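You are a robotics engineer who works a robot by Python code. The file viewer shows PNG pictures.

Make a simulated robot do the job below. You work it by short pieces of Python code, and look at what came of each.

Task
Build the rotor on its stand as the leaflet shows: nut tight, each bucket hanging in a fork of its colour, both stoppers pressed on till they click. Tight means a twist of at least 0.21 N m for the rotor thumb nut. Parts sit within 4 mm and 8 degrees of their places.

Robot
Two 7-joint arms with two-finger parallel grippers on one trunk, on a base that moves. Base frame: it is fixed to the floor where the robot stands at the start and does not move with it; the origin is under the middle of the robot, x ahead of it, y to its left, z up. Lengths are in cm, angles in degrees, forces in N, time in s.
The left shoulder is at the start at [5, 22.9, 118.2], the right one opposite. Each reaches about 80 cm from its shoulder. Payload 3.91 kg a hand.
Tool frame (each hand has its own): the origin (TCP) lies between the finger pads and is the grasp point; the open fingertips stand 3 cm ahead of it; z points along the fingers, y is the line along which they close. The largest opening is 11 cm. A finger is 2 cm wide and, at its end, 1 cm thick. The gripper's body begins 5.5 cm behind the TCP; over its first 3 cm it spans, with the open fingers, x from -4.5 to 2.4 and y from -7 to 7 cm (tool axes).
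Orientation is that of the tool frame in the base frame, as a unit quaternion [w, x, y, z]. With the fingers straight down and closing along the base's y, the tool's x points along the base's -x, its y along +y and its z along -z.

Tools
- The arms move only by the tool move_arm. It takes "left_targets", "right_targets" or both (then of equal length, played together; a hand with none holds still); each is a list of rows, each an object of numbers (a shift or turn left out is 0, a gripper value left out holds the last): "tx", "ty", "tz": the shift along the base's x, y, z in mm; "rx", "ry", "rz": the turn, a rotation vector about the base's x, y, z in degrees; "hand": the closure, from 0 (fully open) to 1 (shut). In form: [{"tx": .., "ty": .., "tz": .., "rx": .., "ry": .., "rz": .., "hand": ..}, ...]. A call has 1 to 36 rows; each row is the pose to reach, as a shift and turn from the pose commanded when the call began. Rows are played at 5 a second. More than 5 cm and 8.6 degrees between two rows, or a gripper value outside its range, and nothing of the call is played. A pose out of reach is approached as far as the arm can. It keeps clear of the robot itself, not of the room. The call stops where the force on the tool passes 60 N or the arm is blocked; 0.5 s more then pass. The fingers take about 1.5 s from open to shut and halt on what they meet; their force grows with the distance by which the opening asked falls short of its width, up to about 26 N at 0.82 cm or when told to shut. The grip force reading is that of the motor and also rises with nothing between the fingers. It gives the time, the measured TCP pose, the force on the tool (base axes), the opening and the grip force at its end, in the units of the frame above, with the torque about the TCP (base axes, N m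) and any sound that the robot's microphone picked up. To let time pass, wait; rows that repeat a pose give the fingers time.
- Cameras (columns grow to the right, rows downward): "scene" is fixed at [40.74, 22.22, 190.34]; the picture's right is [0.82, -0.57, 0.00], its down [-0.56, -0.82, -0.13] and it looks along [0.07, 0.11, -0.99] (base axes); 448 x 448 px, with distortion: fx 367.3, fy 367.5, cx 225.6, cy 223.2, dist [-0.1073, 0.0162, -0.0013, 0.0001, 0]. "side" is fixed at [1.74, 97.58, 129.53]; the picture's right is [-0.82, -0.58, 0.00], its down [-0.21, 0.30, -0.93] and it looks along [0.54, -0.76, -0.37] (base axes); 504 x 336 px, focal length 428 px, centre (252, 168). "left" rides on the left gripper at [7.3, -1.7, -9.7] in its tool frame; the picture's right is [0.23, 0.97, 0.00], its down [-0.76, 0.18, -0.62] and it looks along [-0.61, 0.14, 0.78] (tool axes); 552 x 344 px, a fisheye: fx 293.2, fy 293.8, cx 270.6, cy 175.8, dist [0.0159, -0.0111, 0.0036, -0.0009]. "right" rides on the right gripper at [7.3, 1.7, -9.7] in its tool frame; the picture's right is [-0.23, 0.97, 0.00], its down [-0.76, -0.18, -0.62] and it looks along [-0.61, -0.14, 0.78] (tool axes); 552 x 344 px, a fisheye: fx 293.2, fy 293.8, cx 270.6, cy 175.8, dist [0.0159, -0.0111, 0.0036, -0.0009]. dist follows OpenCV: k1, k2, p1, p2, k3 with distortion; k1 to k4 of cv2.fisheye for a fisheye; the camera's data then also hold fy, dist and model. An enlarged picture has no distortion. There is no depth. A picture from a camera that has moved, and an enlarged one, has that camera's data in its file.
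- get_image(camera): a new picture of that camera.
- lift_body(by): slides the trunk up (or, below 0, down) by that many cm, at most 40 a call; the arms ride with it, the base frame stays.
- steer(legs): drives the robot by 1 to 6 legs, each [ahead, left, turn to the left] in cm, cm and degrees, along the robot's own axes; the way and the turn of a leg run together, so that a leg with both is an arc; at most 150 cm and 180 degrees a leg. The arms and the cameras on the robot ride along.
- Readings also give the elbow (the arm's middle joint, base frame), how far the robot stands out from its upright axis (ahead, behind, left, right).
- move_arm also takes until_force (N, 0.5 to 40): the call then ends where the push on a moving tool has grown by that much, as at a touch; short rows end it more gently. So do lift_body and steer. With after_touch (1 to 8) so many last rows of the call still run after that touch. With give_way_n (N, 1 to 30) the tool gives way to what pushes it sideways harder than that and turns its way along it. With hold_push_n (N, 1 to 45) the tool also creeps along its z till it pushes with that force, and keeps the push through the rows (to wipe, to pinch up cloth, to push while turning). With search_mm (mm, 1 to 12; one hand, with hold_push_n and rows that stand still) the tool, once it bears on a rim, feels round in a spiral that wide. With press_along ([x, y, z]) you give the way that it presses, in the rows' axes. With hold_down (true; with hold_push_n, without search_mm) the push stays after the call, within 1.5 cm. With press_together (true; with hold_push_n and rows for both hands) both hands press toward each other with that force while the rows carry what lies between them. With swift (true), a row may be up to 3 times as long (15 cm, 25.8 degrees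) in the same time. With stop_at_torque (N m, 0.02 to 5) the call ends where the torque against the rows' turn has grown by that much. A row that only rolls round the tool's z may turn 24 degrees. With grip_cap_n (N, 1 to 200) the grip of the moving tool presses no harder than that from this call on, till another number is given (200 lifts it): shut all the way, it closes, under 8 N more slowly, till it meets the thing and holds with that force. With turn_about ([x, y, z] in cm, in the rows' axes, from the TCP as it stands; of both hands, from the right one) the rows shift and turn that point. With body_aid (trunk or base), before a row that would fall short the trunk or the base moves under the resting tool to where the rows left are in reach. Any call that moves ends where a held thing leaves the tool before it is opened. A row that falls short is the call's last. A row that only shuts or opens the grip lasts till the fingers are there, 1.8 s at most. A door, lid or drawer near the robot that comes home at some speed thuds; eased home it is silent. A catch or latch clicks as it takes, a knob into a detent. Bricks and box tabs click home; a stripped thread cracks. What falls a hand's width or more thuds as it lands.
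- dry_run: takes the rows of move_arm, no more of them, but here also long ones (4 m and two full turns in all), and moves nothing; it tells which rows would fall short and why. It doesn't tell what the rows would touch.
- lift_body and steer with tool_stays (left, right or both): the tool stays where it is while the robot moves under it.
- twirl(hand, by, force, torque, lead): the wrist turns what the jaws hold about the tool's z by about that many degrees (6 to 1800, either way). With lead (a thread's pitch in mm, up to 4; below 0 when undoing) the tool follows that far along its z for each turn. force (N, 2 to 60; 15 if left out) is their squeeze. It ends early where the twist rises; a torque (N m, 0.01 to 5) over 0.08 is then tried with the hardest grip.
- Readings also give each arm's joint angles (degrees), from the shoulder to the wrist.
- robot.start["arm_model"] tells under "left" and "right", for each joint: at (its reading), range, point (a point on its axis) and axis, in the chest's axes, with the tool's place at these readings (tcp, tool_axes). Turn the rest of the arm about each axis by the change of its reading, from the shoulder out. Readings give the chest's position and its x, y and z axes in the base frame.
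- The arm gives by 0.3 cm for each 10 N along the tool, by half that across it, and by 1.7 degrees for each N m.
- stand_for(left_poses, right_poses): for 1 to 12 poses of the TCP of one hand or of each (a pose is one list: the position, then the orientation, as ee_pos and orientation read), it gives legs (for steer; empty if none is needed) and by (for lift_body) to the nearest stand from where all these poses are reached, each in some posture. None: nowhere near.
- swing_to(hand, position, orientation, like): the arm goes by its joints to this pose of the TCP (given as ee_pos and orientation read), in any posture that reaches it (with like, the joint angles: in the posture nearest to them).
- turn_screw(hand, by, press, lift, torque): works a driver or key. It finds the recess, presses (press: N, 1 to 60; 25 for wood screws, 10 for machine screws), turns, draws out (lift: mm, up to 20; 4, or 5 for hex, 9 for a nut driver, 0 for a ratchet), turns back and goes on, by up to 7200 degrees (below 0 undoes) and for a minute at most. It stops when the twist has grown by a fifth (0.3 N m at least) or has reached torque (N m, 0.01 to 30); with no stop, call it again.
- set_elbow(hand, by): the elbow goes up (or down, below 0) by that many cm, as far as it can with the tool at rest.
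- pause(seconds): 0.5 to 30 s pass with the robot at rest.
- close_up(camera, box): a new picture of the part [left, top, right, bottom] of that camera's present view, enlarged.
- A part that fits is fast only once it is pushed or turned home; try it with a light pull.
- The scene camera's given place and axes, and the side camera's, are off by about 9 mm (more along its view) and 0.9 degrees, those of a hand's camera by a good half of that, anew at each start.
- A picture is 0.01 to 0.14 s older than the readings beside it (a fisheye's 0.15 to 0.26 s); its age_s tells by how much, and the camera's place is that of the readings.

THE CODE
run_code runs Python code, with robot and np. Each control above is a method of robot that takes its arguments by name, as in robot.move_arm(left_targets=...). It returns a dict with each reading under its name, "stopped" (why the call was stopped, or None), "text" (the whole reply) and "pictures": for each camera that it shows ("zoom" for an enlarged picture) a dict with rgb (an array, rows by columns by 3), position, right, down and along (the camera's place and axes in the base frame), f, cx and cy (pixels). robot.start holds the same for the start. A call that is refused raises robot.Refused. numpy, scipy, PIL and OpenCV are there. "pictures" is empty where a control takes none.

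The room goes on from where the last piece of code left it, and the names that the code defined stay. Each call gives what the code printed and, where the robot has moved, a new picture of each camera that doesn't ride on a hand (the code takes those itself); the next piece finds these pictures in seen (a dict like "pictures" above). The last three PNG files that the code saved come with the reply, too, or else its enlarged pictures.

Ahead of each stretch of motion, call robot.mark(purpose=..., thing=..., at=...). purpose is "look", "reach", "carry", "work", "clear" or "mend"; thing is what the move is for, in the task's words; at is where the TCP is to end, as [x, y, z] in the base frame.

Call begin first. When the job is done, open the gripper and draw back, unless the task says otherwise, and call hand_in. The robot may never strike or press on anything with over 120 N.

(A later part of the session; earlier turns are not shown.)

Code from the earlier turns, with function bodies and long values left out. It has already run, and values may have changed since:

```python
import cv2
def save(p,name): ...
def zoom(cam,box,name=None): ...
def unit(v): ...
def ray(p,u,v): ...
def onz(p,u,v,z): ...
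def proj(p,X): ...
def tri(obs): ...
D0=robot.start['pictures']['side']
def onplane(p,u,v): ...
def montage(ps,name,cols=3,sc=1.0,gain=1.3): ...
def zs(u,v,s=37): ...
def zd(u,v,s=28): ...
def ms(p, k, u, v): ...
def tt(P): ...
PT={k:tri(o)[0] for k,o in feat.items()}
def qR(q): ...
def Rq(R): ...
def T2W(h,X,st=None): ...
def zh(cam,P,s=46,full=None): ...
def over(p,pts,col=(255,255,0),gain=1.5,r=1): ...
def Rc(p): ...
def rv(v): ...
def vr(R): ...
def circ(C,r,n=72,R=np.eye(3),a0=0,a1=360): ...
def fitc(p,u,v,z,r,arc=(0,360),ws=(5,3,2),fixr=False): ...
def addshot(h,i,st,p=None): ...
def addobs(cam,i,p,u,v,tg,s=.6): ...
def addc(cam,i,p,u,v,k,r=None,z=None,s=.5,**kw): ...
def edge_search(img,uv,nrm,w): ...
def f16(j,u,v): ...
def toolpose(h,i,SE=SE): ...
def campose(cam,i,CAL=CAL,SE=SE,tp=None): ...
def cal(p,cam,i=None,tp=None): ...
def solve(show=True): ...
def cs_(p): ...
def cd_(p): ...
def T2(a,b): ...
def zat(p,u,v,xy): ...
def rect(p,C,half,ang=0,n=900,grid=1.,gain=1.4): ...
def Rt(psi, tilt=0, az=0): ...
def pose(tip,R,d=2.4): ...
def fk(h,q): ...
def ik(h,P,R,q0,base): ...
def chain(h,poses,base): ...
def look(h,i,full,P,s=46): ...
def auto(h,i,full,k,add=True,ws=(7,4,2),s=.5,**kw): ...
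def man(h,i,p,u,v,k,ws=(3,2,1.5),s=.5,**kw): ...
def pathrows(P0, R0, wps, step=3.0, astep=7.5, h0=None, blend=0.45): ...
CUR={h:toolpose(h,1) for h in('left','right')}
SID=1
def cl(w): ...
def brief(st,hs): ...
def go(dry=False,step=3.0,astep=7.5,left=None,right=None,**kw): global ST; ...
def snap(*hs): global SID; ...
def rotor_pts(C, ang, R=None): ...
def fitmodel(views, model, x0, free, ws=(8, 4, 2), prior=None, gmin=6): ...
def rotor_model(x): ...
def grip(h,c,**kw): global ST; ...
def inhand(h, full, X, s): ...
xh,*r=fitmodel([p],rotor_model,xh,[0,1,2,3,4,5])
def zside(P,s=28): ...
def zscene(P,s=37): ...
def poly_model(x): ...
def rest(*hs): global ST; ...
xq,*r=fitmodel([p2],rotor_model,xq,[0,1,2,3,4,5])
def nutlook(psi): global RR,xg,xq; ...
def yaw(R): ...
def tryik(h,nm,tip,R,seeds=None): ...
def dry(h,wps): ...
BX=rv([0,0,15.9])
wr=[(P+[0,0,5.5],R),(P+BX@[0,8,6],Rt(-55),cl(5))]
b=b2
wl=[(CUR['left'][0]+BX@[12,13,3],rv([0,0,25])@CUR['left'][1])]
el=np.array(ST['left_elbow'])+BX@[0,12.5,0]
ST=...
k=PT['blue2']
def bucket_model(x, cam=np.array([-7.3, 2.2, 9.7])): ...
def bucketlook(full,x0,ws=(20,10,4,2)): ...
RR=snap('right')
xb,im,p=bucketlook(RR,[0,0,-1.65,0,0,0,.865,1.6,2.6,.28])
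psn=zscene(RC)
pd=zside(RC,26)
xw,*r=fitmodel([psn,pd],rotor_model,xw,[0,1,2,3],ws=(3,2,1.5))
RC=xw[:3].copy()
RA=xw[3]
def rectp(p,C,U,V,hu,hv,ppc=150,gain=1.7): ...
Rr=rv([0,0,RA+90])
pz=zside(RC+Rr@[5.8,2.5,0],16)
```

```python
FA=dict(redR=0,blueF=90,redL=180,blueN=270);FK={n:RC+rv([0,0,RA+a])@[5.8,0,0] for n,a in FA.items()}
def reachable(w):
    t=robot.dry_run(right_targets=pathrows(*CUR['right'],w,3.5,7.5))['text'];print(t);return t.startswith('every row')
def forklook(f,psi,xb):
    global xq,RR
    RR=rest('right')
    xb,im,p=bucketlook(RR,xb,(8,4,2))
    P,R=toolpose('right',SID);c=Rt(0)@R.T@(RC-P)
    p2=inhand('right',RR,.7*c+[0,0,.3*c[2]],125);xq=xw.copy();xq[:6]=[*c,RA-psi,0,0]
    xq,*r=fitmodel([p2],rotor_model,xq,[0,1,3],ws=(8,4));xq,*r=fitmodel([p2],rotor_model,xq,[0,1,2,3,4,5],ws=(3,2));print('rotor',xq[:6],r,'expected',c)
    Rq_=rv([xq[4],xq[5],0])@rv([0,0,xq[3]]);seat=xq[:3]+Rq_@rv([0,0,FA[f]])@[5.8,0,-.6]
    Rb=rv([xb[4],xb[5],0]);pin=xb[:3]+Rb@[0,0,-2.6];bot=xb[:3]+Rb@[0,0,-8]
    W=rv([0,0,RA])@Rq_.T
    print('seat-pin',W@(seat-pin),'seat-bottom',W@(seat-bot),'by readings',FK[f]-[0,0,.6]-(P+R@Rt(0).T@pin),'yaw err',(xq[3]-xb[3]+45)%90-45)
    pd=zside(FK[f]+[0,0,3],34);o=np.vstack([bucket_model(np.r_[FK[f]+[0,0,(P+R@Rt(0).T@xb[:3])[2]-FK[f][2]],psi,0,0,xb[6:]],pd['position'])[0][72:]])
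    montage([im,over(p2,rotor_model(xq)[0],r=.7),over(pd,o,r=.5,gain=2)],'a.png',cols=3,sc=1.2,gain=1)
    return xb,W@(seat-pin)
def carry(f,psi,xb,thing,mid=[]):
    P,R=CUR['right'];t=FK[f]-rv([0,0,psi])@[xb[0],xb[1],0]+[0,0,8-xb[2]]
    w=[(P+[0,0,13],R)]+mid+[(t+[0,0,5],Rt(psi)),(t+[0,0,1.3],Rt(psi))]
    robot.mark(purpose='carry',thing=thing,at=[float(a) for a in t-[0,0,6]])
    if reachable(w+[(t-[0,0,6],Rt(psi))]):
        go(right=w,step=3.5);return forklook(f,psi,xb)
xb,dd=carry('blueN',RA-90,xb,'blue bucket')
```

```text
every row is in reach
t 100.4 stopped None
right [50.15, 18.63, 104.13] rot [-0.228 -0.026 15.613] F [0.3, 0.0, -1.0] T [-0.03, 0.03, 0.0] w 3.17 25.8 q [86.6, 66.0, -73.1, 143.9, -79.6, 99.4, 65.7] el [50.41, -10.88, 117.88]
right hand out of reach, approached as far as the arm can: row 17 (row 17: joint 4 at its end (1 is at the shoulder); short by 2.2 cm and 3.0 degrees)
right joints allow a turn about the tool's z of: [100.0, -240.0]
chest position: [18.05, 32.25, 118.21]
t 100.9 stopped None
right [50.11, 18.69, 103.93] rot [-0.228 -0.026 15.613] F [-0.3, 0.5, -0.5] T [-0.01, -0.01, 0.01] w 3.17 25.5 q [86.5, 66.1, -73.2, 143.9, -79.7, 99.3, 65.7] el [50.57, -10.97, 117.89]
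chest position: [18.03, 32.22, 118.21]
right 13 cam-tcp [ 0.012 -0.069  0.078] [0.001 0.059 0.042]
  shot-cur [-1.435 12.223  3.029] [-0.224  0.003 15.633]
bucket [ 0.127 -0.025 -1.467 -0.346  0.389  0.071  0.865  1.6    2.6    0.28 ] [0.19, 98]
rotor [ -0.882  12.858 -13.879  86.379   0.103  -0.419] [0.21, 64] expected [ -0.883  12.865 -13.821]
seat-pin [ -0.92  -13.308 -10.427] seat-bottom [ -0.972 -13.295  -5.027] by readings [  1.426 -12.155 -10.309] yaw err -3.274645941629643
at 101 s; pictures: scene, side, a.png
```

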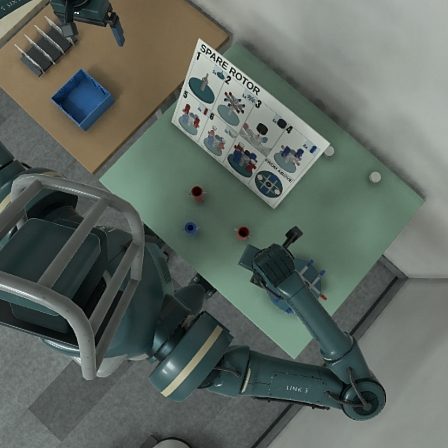

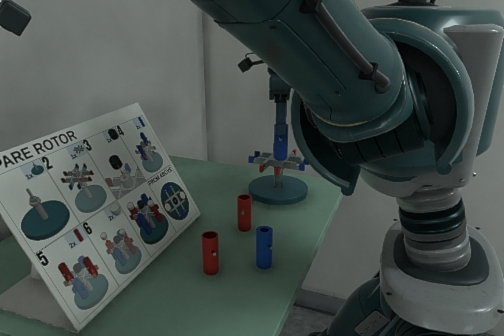

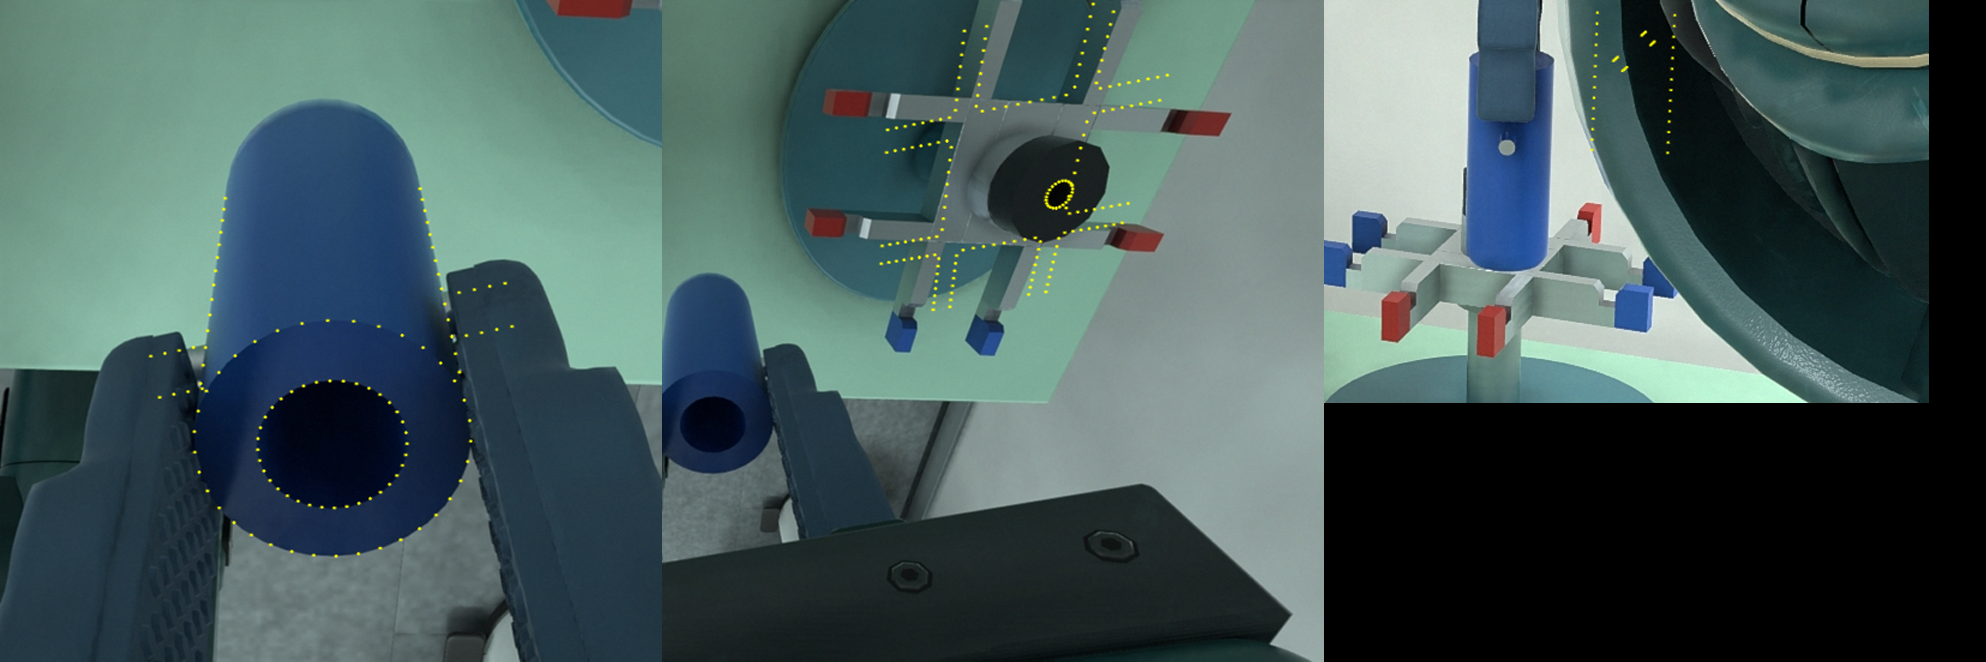

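```python
CUR['right']=toolpose('right',SID)
_go=go
def go(**kw):
    _go(**kw)
    if not kw.get('dry') and 'out of reach' in ST['text']:
        CUR['right']=(np.array(ST['right_ee_pos']),qR(ST['right_orientation']));raise RuntimeError('fell short')
b=np.r_[ST['chest position'],15.98]
def joints(w,show=True):
    q=np.array(ST['right_joint angles']);P0,R0_=CUR['right'];Q=[];E=[]
    for r in pathrows(P0,R0_,w,3.5,7.5):
        q,e,el,wr=ik('right',P0+np.array([r['tx'],r['ty'],r['tz']])/10,rv([r['rx'],r['ry'],r['rz']])@R0_,q,b);Q.append(q);E.append(e)
    Q=np.array(Q)
    if show: print('j4',Q[:,3].round(),'err',round(max(E),2),'min',Q.min(0).round(),'max',Q.max(0).round())
    return Q,max(E)
psi=RA-90;t=FK['blueN']-rv([0,0,psi])@[xb[0],xb[1],0]+[0,0,8-xb[2]]
w=[([53.5,13,104.3],Rt(-159)),(t+[.6,0,2.6],Rt(psi)),(t+[0,0,1.0],Rt(psi))]
joints(w+[(t-[0,0,6],Rt(psi))]);reachable(w+[(t-[0,0,6],Rt(psi))])
print(robot.dry_run(right_targets=[{'tx':0.}])['text'])
```

```text
j4 [143. 141. 141. 142. 143. 143. 142. 142.] err 0.0 min [  74.   70.  -89.  141. -101.   79.   48.] max [ 87.  98. -74. 143. -80.  99.  63.]
every row is in reach
every row is in reach
at 101 s; pictures: scene, side
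```

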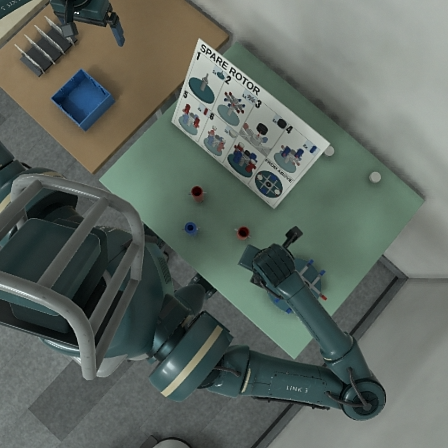

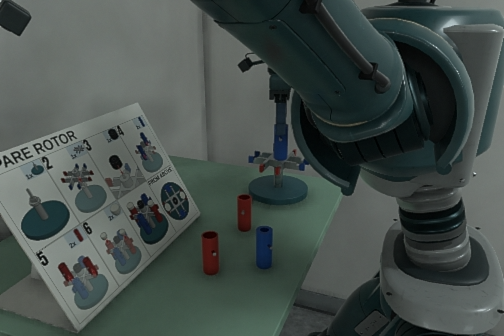

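```python
go(right=w,step=2.5)
xb,dd=forklook('blueN',psi,xb)
```

```text
t 103.0 stopped None
right [51.85, 6.53, 100.69] rot [ 0.215  0.14  -0.242] F [0.7, 0.6, -1.5] T [-0.01, 0.02, -0.02] w 3.17 25.7 q [78.3, 97.9, -75.2, 142.7, -86.3, 90.6, 47.9] el [35.62, -18.75, 118.87]
right joints allow a turn about the tool's z of: [120.0, -220.0]
chest position: [18.03, 32.22, 118.21]
t 103.5 stopped None
right [51.86, 6.51, 100.7] rot [ 0.215  0.14  -0.355] F [0.6, -0.6, -0.5] T [0.0, -0.04, 0.02] w 3.17 26.1 q [78.3, 98.0, -75.2, 142.6, -86.2, 90.6, 48.0] el [35.62, -18.75, 118.87]
chest position: [18.03, 32.22, 118.21]
right 14 cam-tcp [-0.173 -0.035 -0.036] [-0.091 -0.034  0.03 ]
  shot-cur [0.212 0.056 0.021] [ 0.169  0.123 -0.34 ]
bucket [ 0.076 -0.015 -1.382 -0.747  0.706  0.785  0.865  1.6    2.6    0.28 ] [0.28, 90]
rotor [ -5.488  -0.021 -10.5    90.127  -0.169  -0.073] [0.1, 111] expected [ -5.468  -0.015 -10.481]
seat-pin [-0.258 -0.053 -7.111] seat-bottom [-0.356  0.009 -1.713] by readings [-0.297 -0.048 -7.106] yaw err 0.8734599414618174
at 103 s; pictures: scene, side, a.png
```

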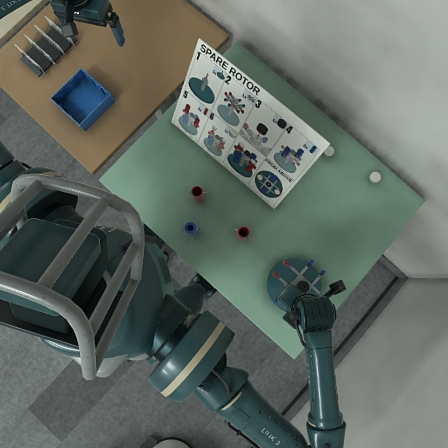

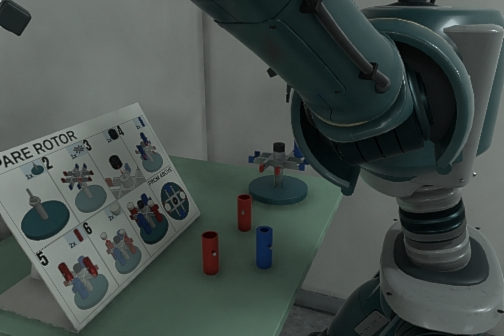

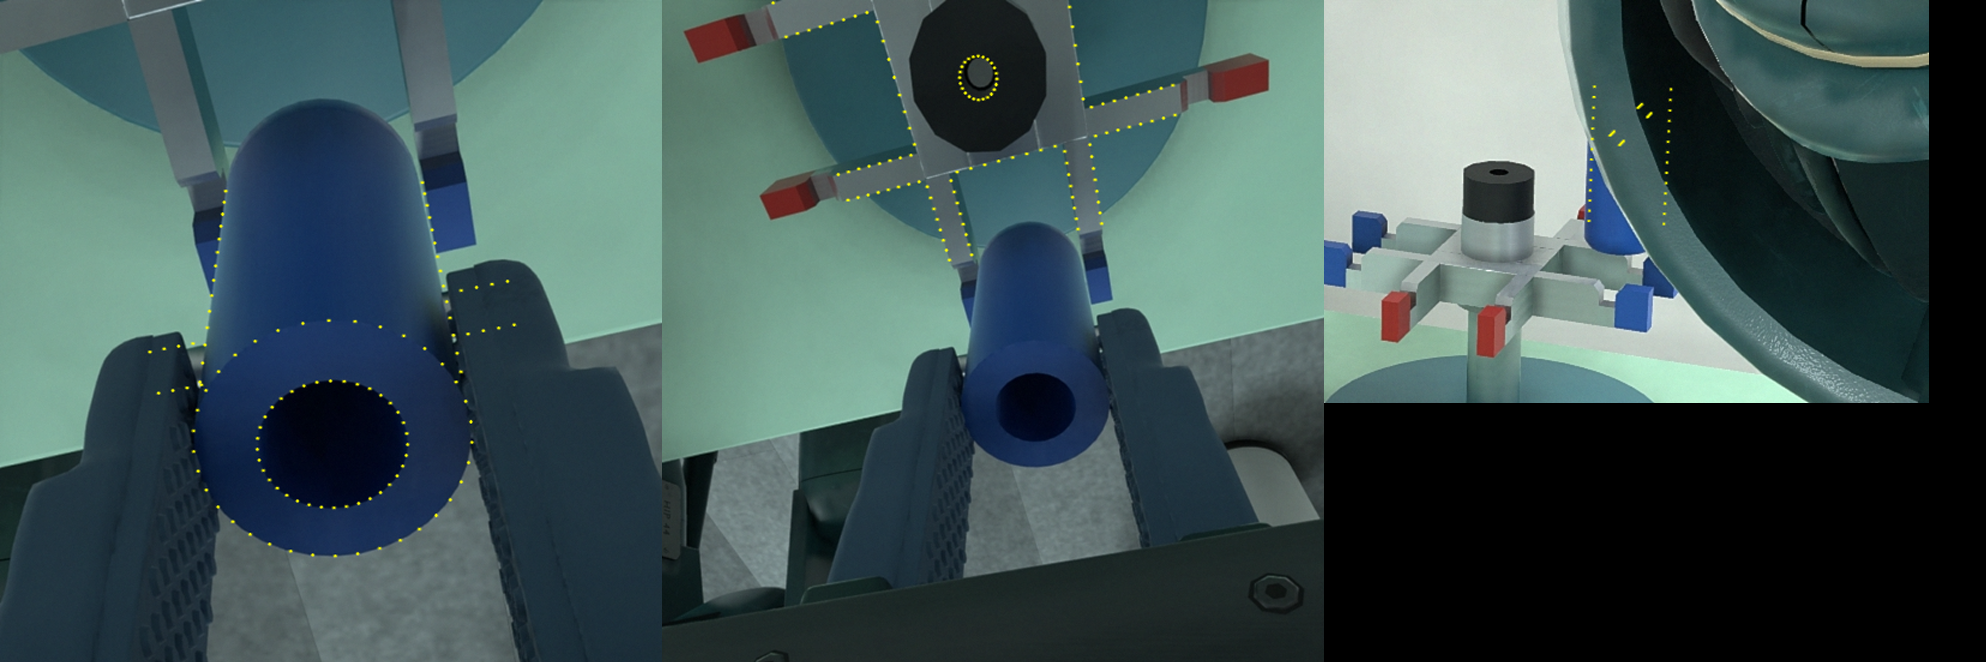

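```python
def lower(d,f,psi,xb):
    P,R=CUR['right'];d=np.array(d)
    go(right=[(P+[d[0],d[1],-1.2],R),(P+d+[0,0,-.08],R)],step=1.0,until_force=5)
    return forklook(f,psi,xb)
xb,dd=lower([-.21,-.03,-7.05],'blueN',psi,xb)
```

```text
t 106.8 stopped None
right [51.63, 6.37, 93.62] rot [ 0.215  0.14  -0.355] F [-0.6, -1.2, 2.3] T [0.07, 0.07, -0.01] w 3.17 26.2 q [68.5, 97.0, -84.3, 141.8, -100.7, 78.3, 49.0] el [36.36, -18.57, 119.17]
right joints allow a turn about the tool's z of: [120.0, -220.0]
chest position: [18.02, 32.22, 118.22]
t 107.3 stopped None
right [51.63, 6.36, 93.61] rot [ 0.328  0.153 -0.355] F [0.5, -0.1, 1.0] T [0.04, 0.0, -0.04] w 3.17 25.8 q [68.5, 97.0, -84.3, 141.7, -100.6, 78.2, 49.0] el [36.06, -18.56, 119.15]
chest position: [18.02, 32.22, 118.22]
right 15 cam-tcp [-0.222 -0.062 -0.067] [-0.131 -0.056  0.178]
  shot-cur [ 0.167 -0.077  0.046] [ 0.263  0.125 -0.266]
bucket [ 0.048 -0.011 -1.336 -1.151  1.11   1.128  0.865  1.6    2.6    0.28 ] [0.33, 98]
rotor [-5.71  -0.116 -3.462 90.051 -0.208 -0.145] [0.17, 105] expected [-5.741 -0.129 -3.377]
seat-pin [-0.126  0.127 -0.114] seat-bottom [-0.271  0.221  5.284] by readings [-0.09   0.122 -0.048] yaw err 1.2025131449822481
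at 107 s; pictures: scene, side, a.png
```

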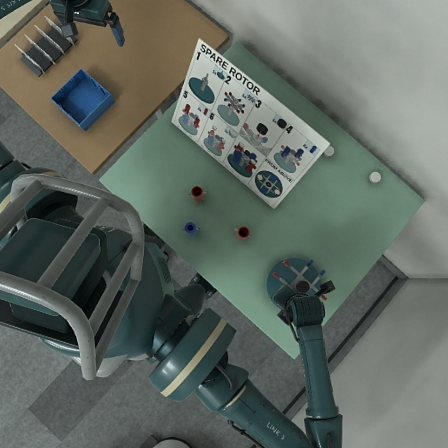

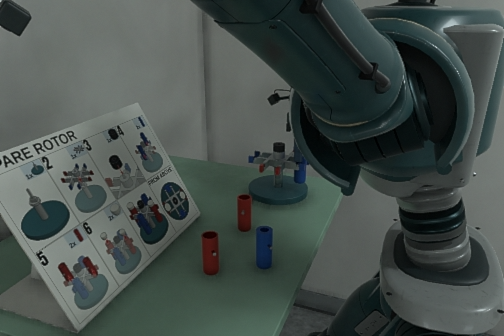

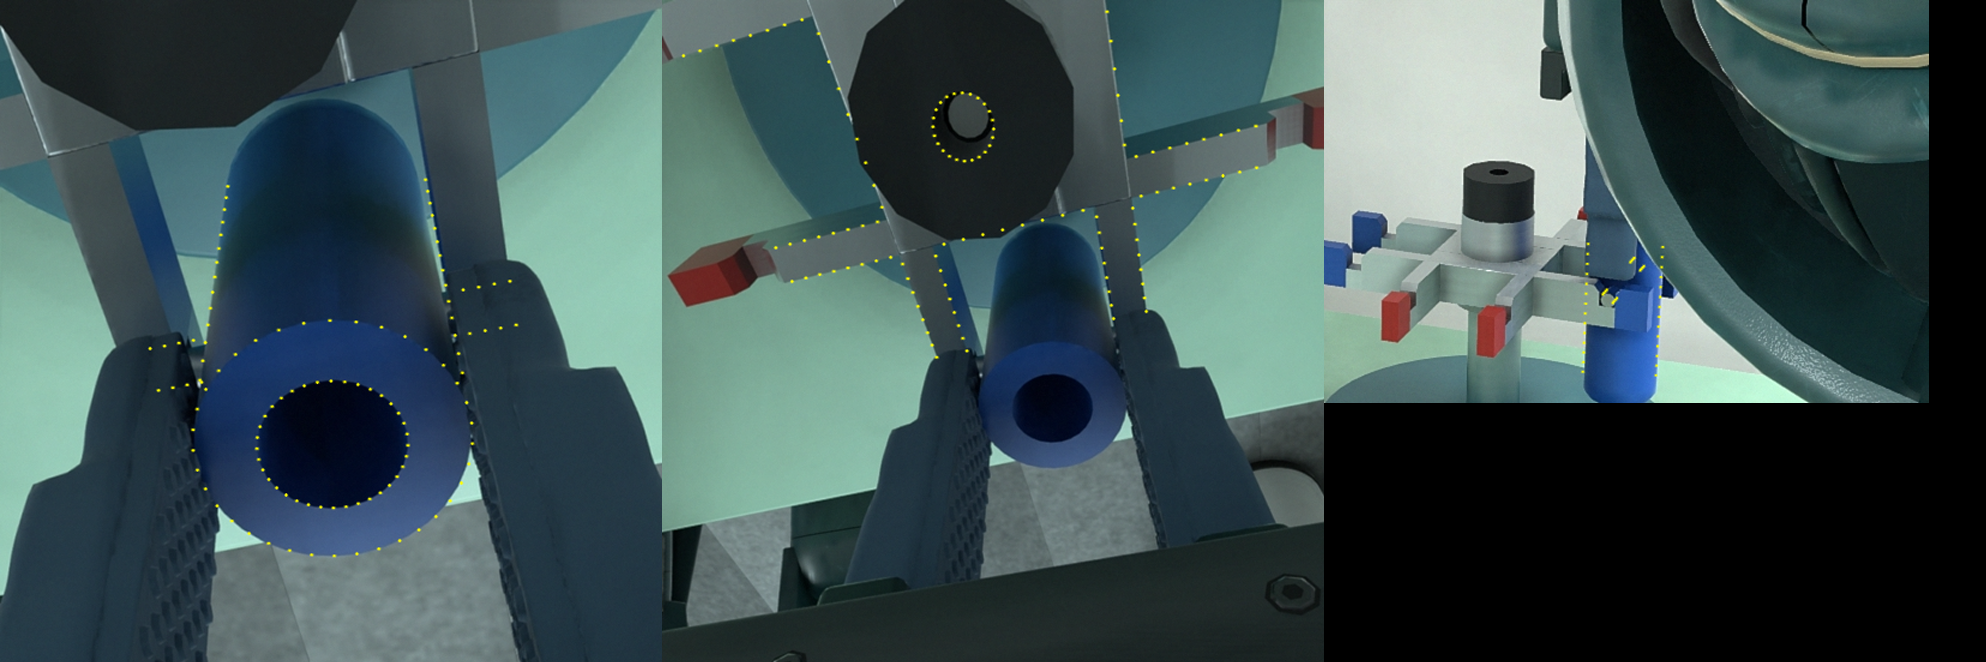

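```python
P,R=CUR['right'];k=PT['blue1'];a1=-115.6
w=[(P+[.2,0,4.5],R),([54.5,13,98.7],Rt(-158)),([51,27,97],Rt(-135)),(k+[.5,-.3,6.5],Rt(a1)),(k+[0,0,4],Rt(a1)),(k+[0,0,1.6],Rt(a1))]
joints(w);reachable(w)
for dx in(0,-1,-2,-3,-4):
    dry('right',w[:3]+[(k+[dx,0,6.5],Rt(a1)),(k+[dx,0,1.6],Rt(a1)),(k+[dx,0,12],Rt(a1))])
```

```text
j4 [143. 143. 141. 139. 139. 139. 138. 137. 136. 135. 134. 132. 130. 128. 128.] err 0.0 min [  70.   15. -101.  128. -109.   81.   49.] max [ 80.  98. -77. 143. -92.  94.  66.]
every row is in reach
right every row is in reach
right every row is in reach
right every row is in reach
right every row is in reach
right every row is in reach
at 107 s; pictures: scene, side
```

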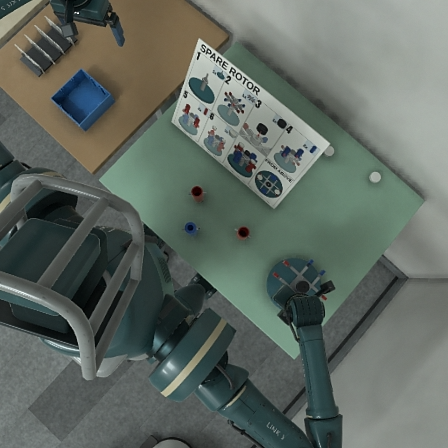

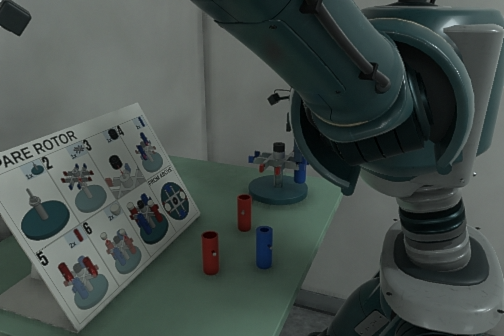

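```python
CUR['right']=(P+[.13,-.03,.02],R);P=CUR['right'][0];w[0]=(P+[.2,0,4.8],R)
robot.mark(purpose='clear',thing='blue bucket',at=[float(a) for a in w[0][0]])
grip('right',cl(5))
robot.mark(purpose='reach',thing='second blue bucket',at=[float(a) for a in w[-1][0]])
go(right=w)
if np.linalg.norm(np.array(ST['right_ee_pos'])-w[-1][0])<.45:
    grip('right',1.);RR=snap('right')
    xb,im,p=bucketlook(RR,[0,0,-1.55,0,0,0,.865,1.6,2.6,.28])
    montage([im,zscene(RC),zside(RC,30)],'a.png',sc=1.2,gain=1.3)
```

```text
t 108.1 stopped None
right [51.63, 6.36, 93.61] rot [ 0.328  0.153 -0.355] F [-0.5, -0.3, 0.5] T [0.0, 0.01, 0.01] w 5.02 0.0 q [68.5, 97.0, -84.3, 141.7, -100.6, 78.2, 49.0] el [36.06, -18.56, 119.15]
right joints allow a turn about the tool's z of: [120.0, -220.0]
chest position: [18.03, 32.22, 118.21]
t 111.9 stopped None
right [41.5, 37.78, 89.53] rot [-0.438  0.266  0.024] F [0.4, -0.3, -0.4] T [0.0, -0.01, 0.02] w 5.02 0.0 q [71.8, 16.1, -96.9, 127.2, -110.8, 91.4, 63.5] el [58.75, 13.1, 108.63]
right joints allow a turn about the tool's z of: [120.0, -240.0]
chest position: [18.03, 32.22, 118.24]
t 112.7 stopped None
right [41.5, 37.78, 89.54] rot [-0.28   0.23   0.024] F [0.3, 0.4, -0.4] T [0.02, -0.04, 0.0] w 3.12 26.3 q [71.8, 16.1, -96.9, 127.2, -110.8, 91.4, 63.5] el [58.75, 13.1, 108.63]
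right joints allow a turn about the tool's z of: [120.0, -240.0]
chest position: [18.02, 32.22, 118.24]
right 16 cam-tcp [ 0.001 -0.114 -0.132] [ 0.029 -0.077  0.014]
  shot-cur [ 0.059 -0.098 -0.025] [-0.266  0.191  0.031]
bucket [ 0.03  -0.009 -1.594 -0.696 -0.479  0.505  0.865  1.6    2.6    0.28 ] [0.25, 100]
at 113 s; pictures: scene, side, a.png
```

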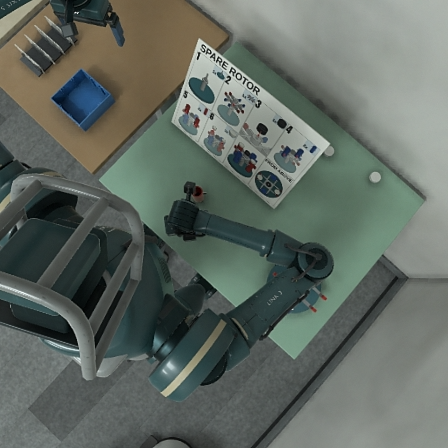

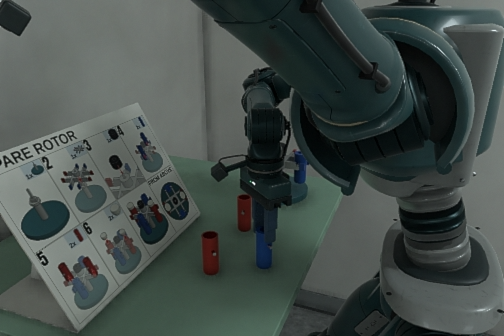

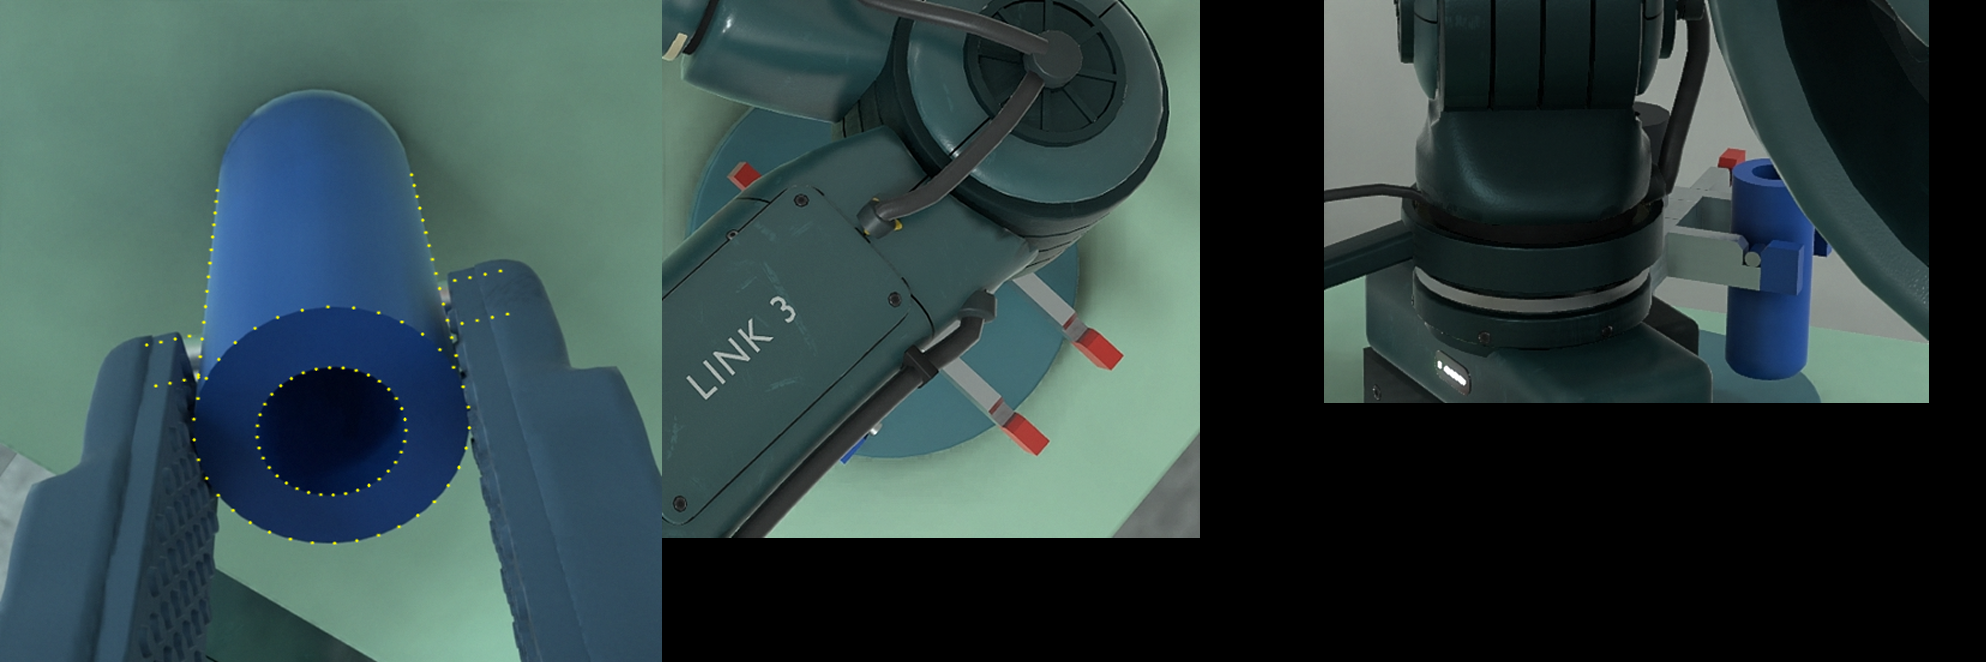

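```python
def carry(f,psi,xb,thing,mid=[]):
    P,R=CUR['right'];t=FK[f]-rv([0,0,psi])@[xb[0],xb[1],0]+[0,0,8-xb[2]]
    w=[(P+[0,0,12],R)]+mid+[(t+[0,0,5],Rt(psi)),(t+[0,0,1.1],Rt(psi))]
    robot.mark(purpose='carry',thing=thing,at=[float(a) for a in t-[0,0,6]])
    Q,e=joints(w);assert Q[:,3].max()<141.5 and e<.05
    assert reachable(w+[(t-[0,0,6],Rt(psi))])
    go(right=w,step=3.5);return forklook(f,psi,xb)
xb0=xb.copy()
xb,dd=carry('blueF',RA-90,xb,'second blue bucket')
```

```text
j4 [129. 130. 131. 132. 134. 136. 137. 138. 137. 136. 134. 131. 128. 123. 120. 120. 120.] err 0.0 min [  74.   15.  -95.  120. -108.   92.   44.] max [ 98.  79. -84. 138. -82.  97.  68.]
every row is in reach
t 116.5 stopped None
right [62.96, 8.92, 100.83] rot [0.202 0.254 0.113] F [0.1, -0.8, -1.6] T [-0.03, 0.01, 0.02] w 3.12 26.3 q [81.0, 78.7, -76.8, 119.7, -89.1, 94.6, 43.7] el [44.96, -14.89, 117.4]
right joints allow a turn about the tool's z of: [120.0, -210.0]
chest position: [18.03, 32.21, 118.22]
t 117.0 stopped None
right [62.86, 9.14, 100.88] rot [0.202 0.254 0.113] F [-0.5, -0.1, -1.9] T [-0.02, 0.01, -0.02] w 3.12 25.9 q [81.1, 78.6, -76.8, 119.8, -89.0, 94.7, 43.8] el [45.08, -14.8, 117.38]
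chest position: [18.03, 32.22, 118.22]
right 17 cam-tcp [ 0.134 -0.191  0.001] [-0.124 -0.014 -0.074]
  shot-cur [ 0.165 -0.013 -0.007] [0.14  0.247 0.076]
bucket [ 0.032 -0.01  -1.597 -1.611 -0.493  0.318  0.865  1.6    2.6    0.28 ] [0.16, 100]
rotor [  5.98   -0.128 -10.856  89.718  -0.3     0.14 ] [0.15, 91] expected [  5.949  -0.032 -10.709]
seat-pin [-0.182 -0.01  -7.245] seat-bottom [-0.194 -0.031 -1.845] by readings [-0.155 -0.023 -7.091] yaw err 1.329760815097302
at 117 s; pictures: scene, side, a.png
```

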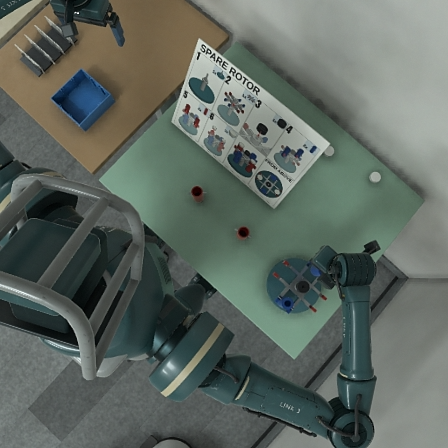

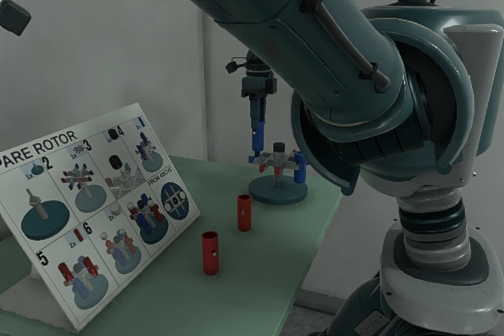

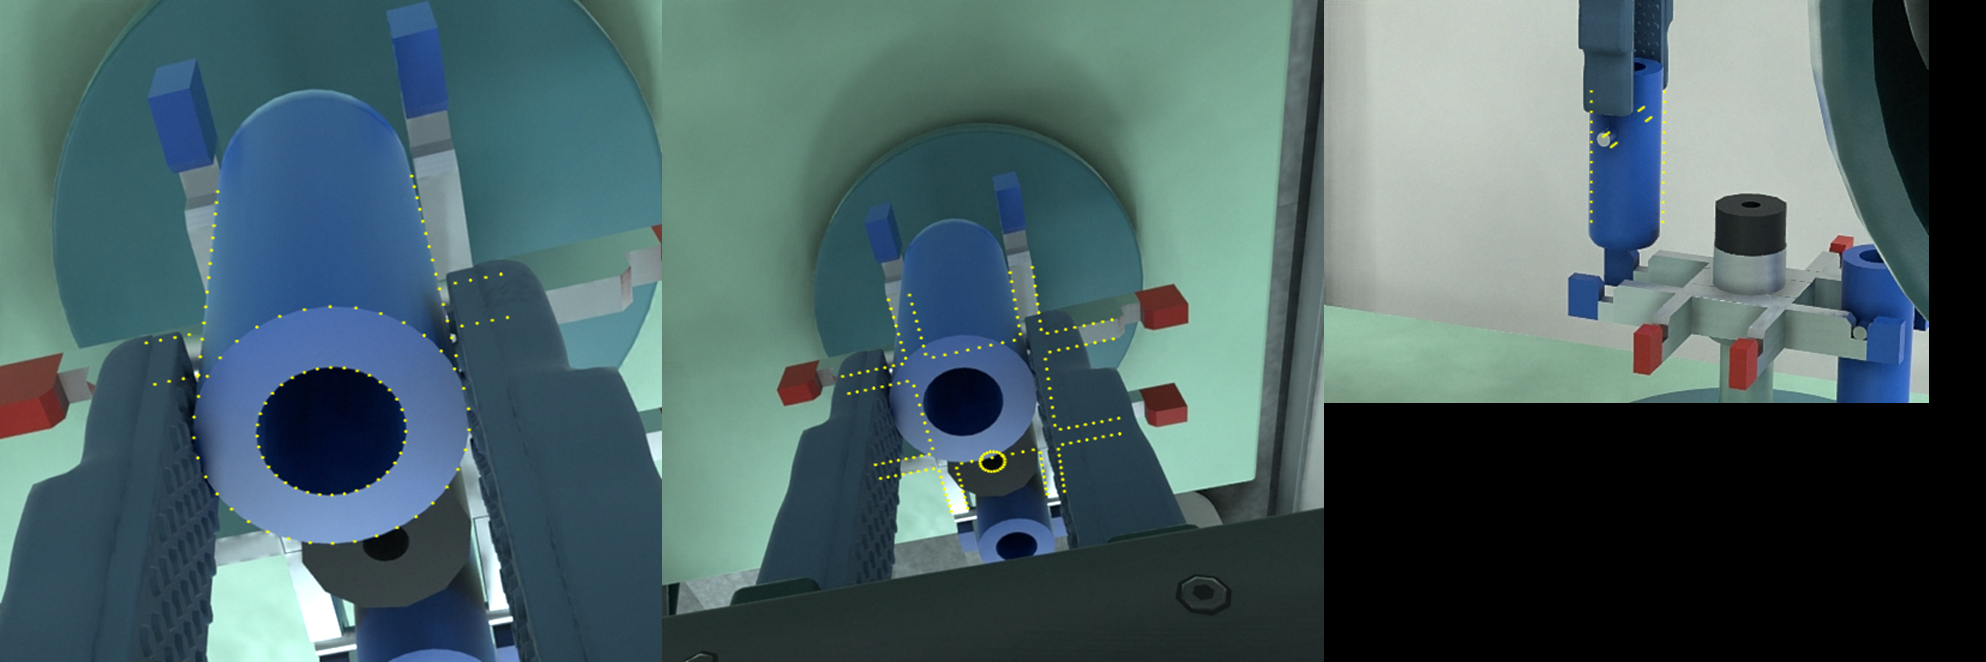

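```python
def lower(d,f):
    P,R=CUR['right'];d=np.array(d)
    go(right=[(P+[d[0],d[1],-1.2],R),(P+d+[0,0,-.08],R)],step=1.0,until_force=5)
    RR=snap('right');montage([inhand('right',RR,[0,0,-3.5],90),zside(FK[f],16)],'a.png',cols=2,sc=1.3,gain=1.8)
lower([-.13,-.01,-7.15],'blueF')
P,R=CUR['right'];k=PT['red2'];a1=-122.2
w=[(P+[0,0,5],R),([55,30,97.5],Rt(-140)),(k+[.3,-.5,7],Rt(a1)),(k+[0,0,4],Rt(a1)),(k+[0,0,1.6],Rt(a1))]
joints(w);reachable(w)
```

```text
t 120.3 stopped None
right [62.7, 9.09, 93.65] rot [0.202 0.254 0.113] F [0.1, -1.1, 1.0] T [-0.04, -0.01, -0.01] w 3.12 26.5 q [72.5, 78.1, -81.4, 119.3, -97.1, 84.3, 44.1] el [44.78, -15.07, 115.73]
right joints allow a turn about the tool's z of: [120.0, -210.0]
chest position: [18.03, 32.22, 118.22]
right 18 cam-tcp [0.113 0.041 0.094] [-0.132 -0.067 -0.02 ]
  shot-cur [0.125 0.063 0.04 ] [0.136 0.22  0.103]
j4 [120. 121. 124. 126. 127. 127. 127. 126. 124. 122. 119. 115. 110. 107. 106. 105.] err 0.0 min [  74.    9.  -98.  105. -103.   84.   44.] max [ 84.  79. -78. 127. -92.  93.  60.]
every row is in reach
at 120 s; pictures: scene, side, a.png
```

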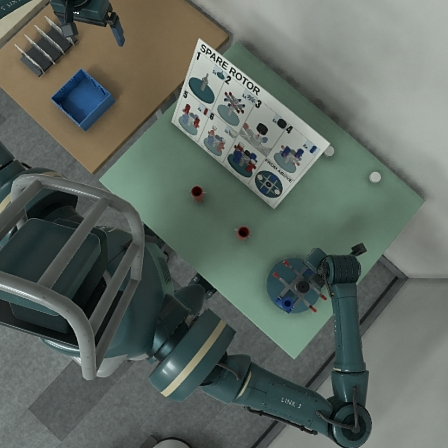

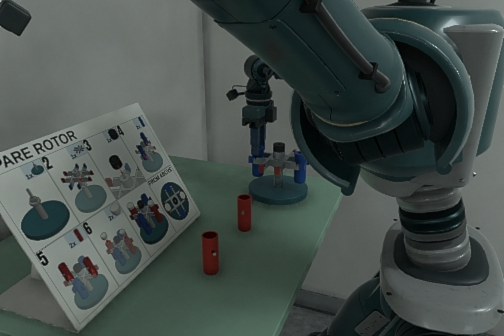

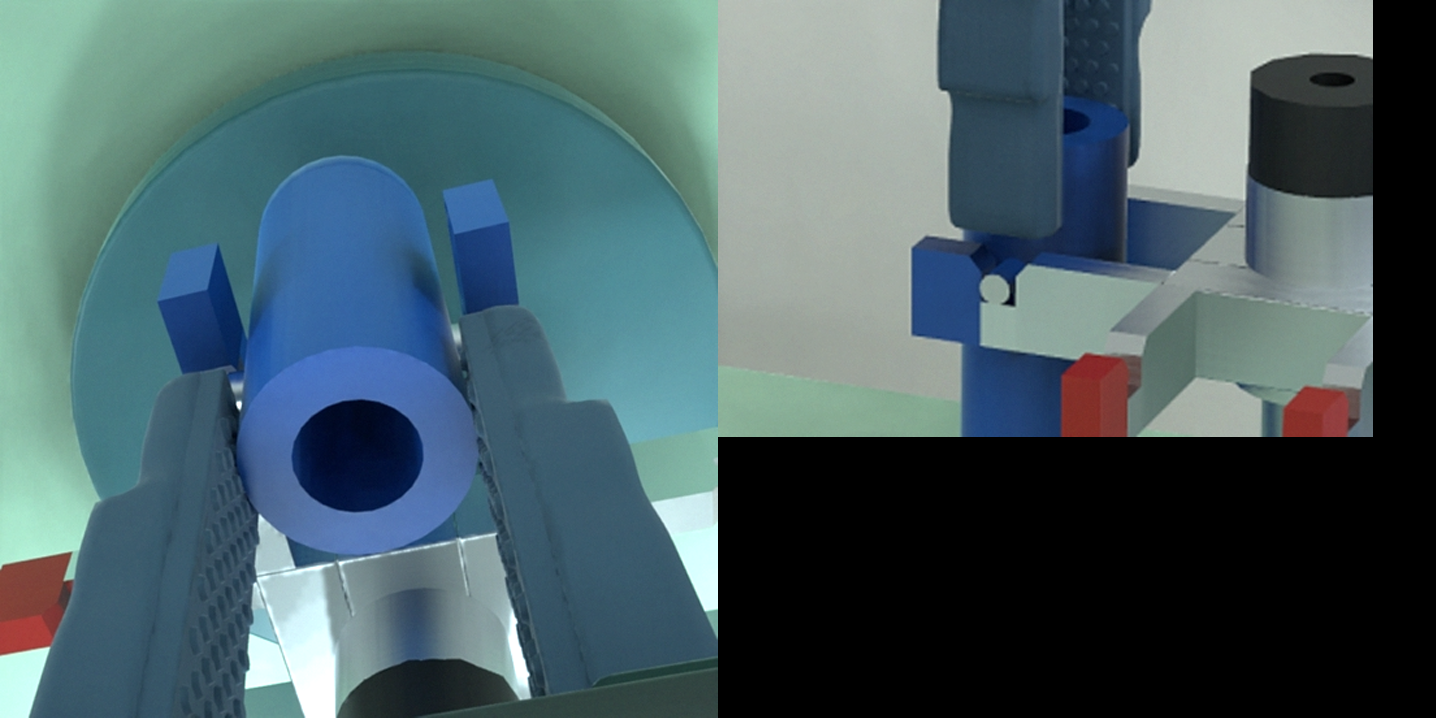

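```python
def fetch(w,prev,thing,bore):
    global RR
    robot.mark(purpose='clear',thing=prev,at=[float(a) for a in w[0][0]])
    grip('right',cl(5))
    robot.mark(purpose='reach',thing=thing,at=[float(a) for a in w[-1][0]])
    go(right=w)
    assert np.linalg.norm(np.array(ST['right_ee_pos'])-w[-1][0])<.45
    grip('right',1.);RR=snap('right')
    xb,im,p=bucketlook(RR,[0,0,-1.55,0,0,0,bore,1.6,2.6,.3],(12,8,4,2))
    montage([im,zside(RC,30)],'a.png',cols=2,sc=1.2,gain=1.3);return xb
xb=fetch(w,'second blue bucket','red bucket',1.28)
```

```text
t 121.1 stopped None
right [62.81, 9.02, 93.67] rot [0.202 0.254 0.113] F [-0.3, 0.6, 0.3] T [-0.01, -0.01, -0.01] w 5.07 0.0 q [72.4, 78.1, -81.5, 119.3, -97.2, 84.2, 44.1] el [45.2, -15.11, 116.1]
right joints allow a turn about the tool's z of: [120.0, -210.0]
chest position: [18.02, 32.22, 118.22]
t 125.2 stopped None
right [48.79, 45.53, 89.78] rot [ 0.1    0.055 -0.259] F [-0.4, 0.4, -0.2] T [-0.04, -0.01, 0.04] w 5.07 0.0 q [74.4, 9.1, -93.0, 105.1, -106.3, 88.7, 54.9] el [58.53, 17.01, 109.99]
right joints allow a turn about the tool's z of: [130.0, -230.0]
chest position: [18.02, 32.22, 118.34]
t 125.9 stopped None
right [48.78, 45.53, 89.77] rot [ 0.1    0.055 -0.259] F [-0.2, 0.4, 0.0] T [0.01, 0.05, 0.0] w 3.11 26.0 q [74.4, 9.1, -93.1, 105.1, -106.3, 88.7, 54.9] el [58.53, 17.01, 109.99]
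right joints allow a turn about the tool's z of: [130.0, -230.0]
chest position: [18.01, 32.22, 118.34]
right 19 cam-tcp [ 0.023 -0.217 -0.068] [ 0.012 -0.033  0.096]
  shot-cur [0.168 0.078 0.238] [ 0.106  0.039 -0.211]
bucket [ 0.139 -0.011 -1.8    1.057 -0.644  0.089  1.28   1.6    2.6    0.3  ] [0.31, 97]
at 126 s; pictures: scene, side, a.png
```

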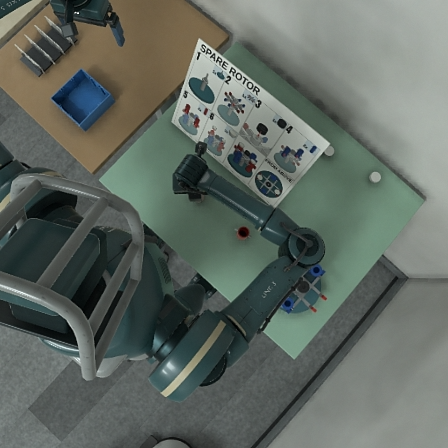

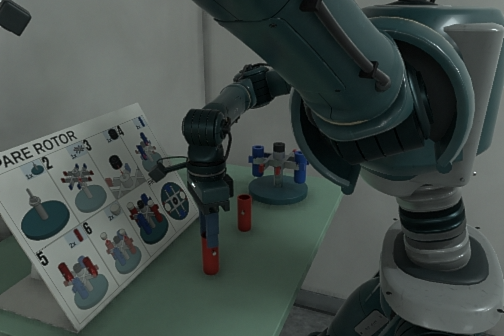

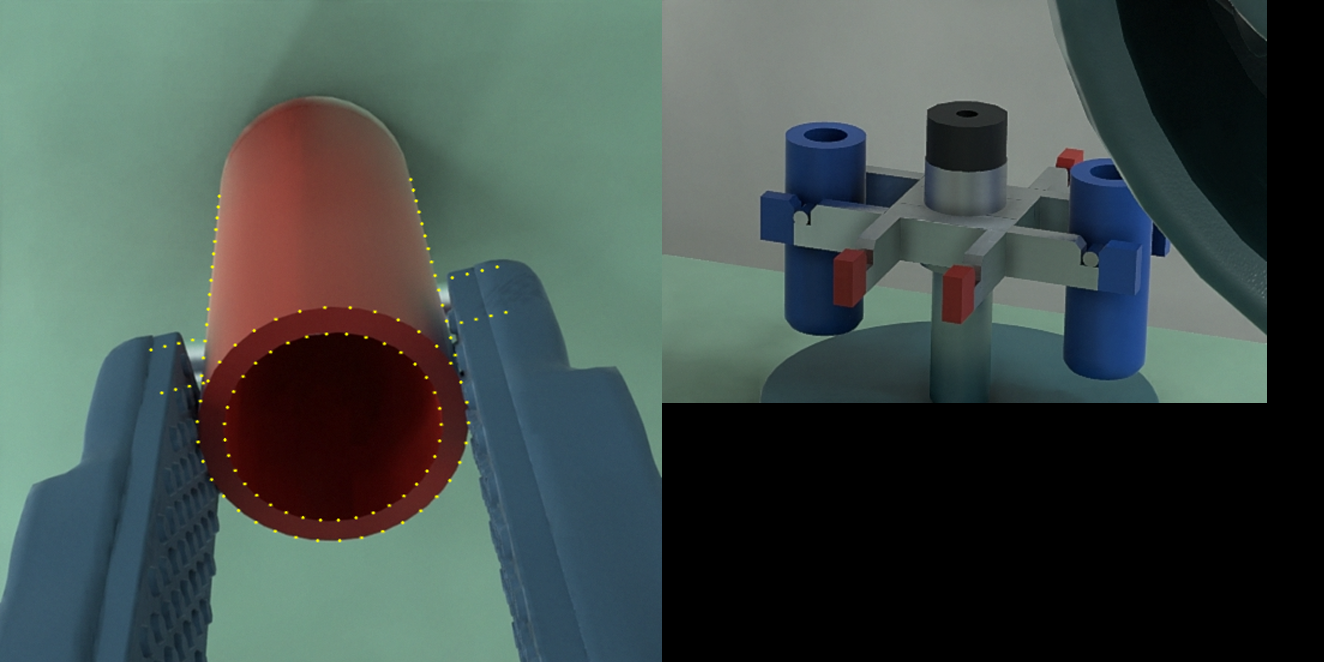

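```python
CUR['right']=(CUR['right'][0]+[.12,.03,.04],CUR['right'][1])
xb,dd=carry('redR',RA,xb,'red bucket',mid=[([55.5,15,105.5],Rt(-90))])
```

```text
j4 [106. 107. 108. 110. 114. 119. 123. 127. 130. 133. 134. 135. 135. 134. 132. 129. 127. 127. 127.] err 0.0 min [  77.    9.  -92.  106. -104.   90.  -55.] max [ 99.  96. -85. 135. -79. 100.  57.]
every row is in reach
t 130.1 stopped None
right [58.44, 2.21, 101.07] rot [ 0.09  -0.071 -0.025] F [0.1, 0.0, -0.5] T [-0.02, 0.02, 0.0] w 3.11 25.4 q [71.5, 95.9, -69.0, 126.9, -86.9, 91.1, -55.8] el [36.57, -18.47, 119.75]
right joints allow a turn about the tool's z of: [220.0, -110.0]
chest position: [18.02, 32.22, 118.34]
t 130.6 stopped None
right [58.44, 2.21, 101.11] rot [ 0.09  -0.071 -0.025] F [0.4, 0.6, -0.5] T [-0.01, -0.04, 0.04] w 3.11 26.1 q [71.6, 95.9, -68.9, 126.9, -86.9, 91.1, -55.7] el [36.49, -18.31, 119.54]
chest position: [18.02, 32.22, 118.34]
right 20 cam-tcp [-0.034 -0.132 -0.077] [-0.187 -0.002 -0.092]
  shot-cur [ 0.048 -0.091 -0.022] [-0.004 -0.072 -0.071]
bucket [ 0.137 -0.011 -1.801  0.197 -0.739 -0.056  1.28   1.6    2.6    0.3  ] [0.29, 96]
rotor [ -5.724  -0.029 -10.869  -0.067  -0.273   0.654] [0.1, 108] expected [ -5.764  -0.058 -10.876]
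seat-pin [ 0.041 -0.002 -7.135] seat-bottom [ 0.068  0.073 -1.735] by readings [-0.021  0.099 -7.077] yaw err -0.26436917585051134
at 131 s; pictures: scene, side, a.png
```

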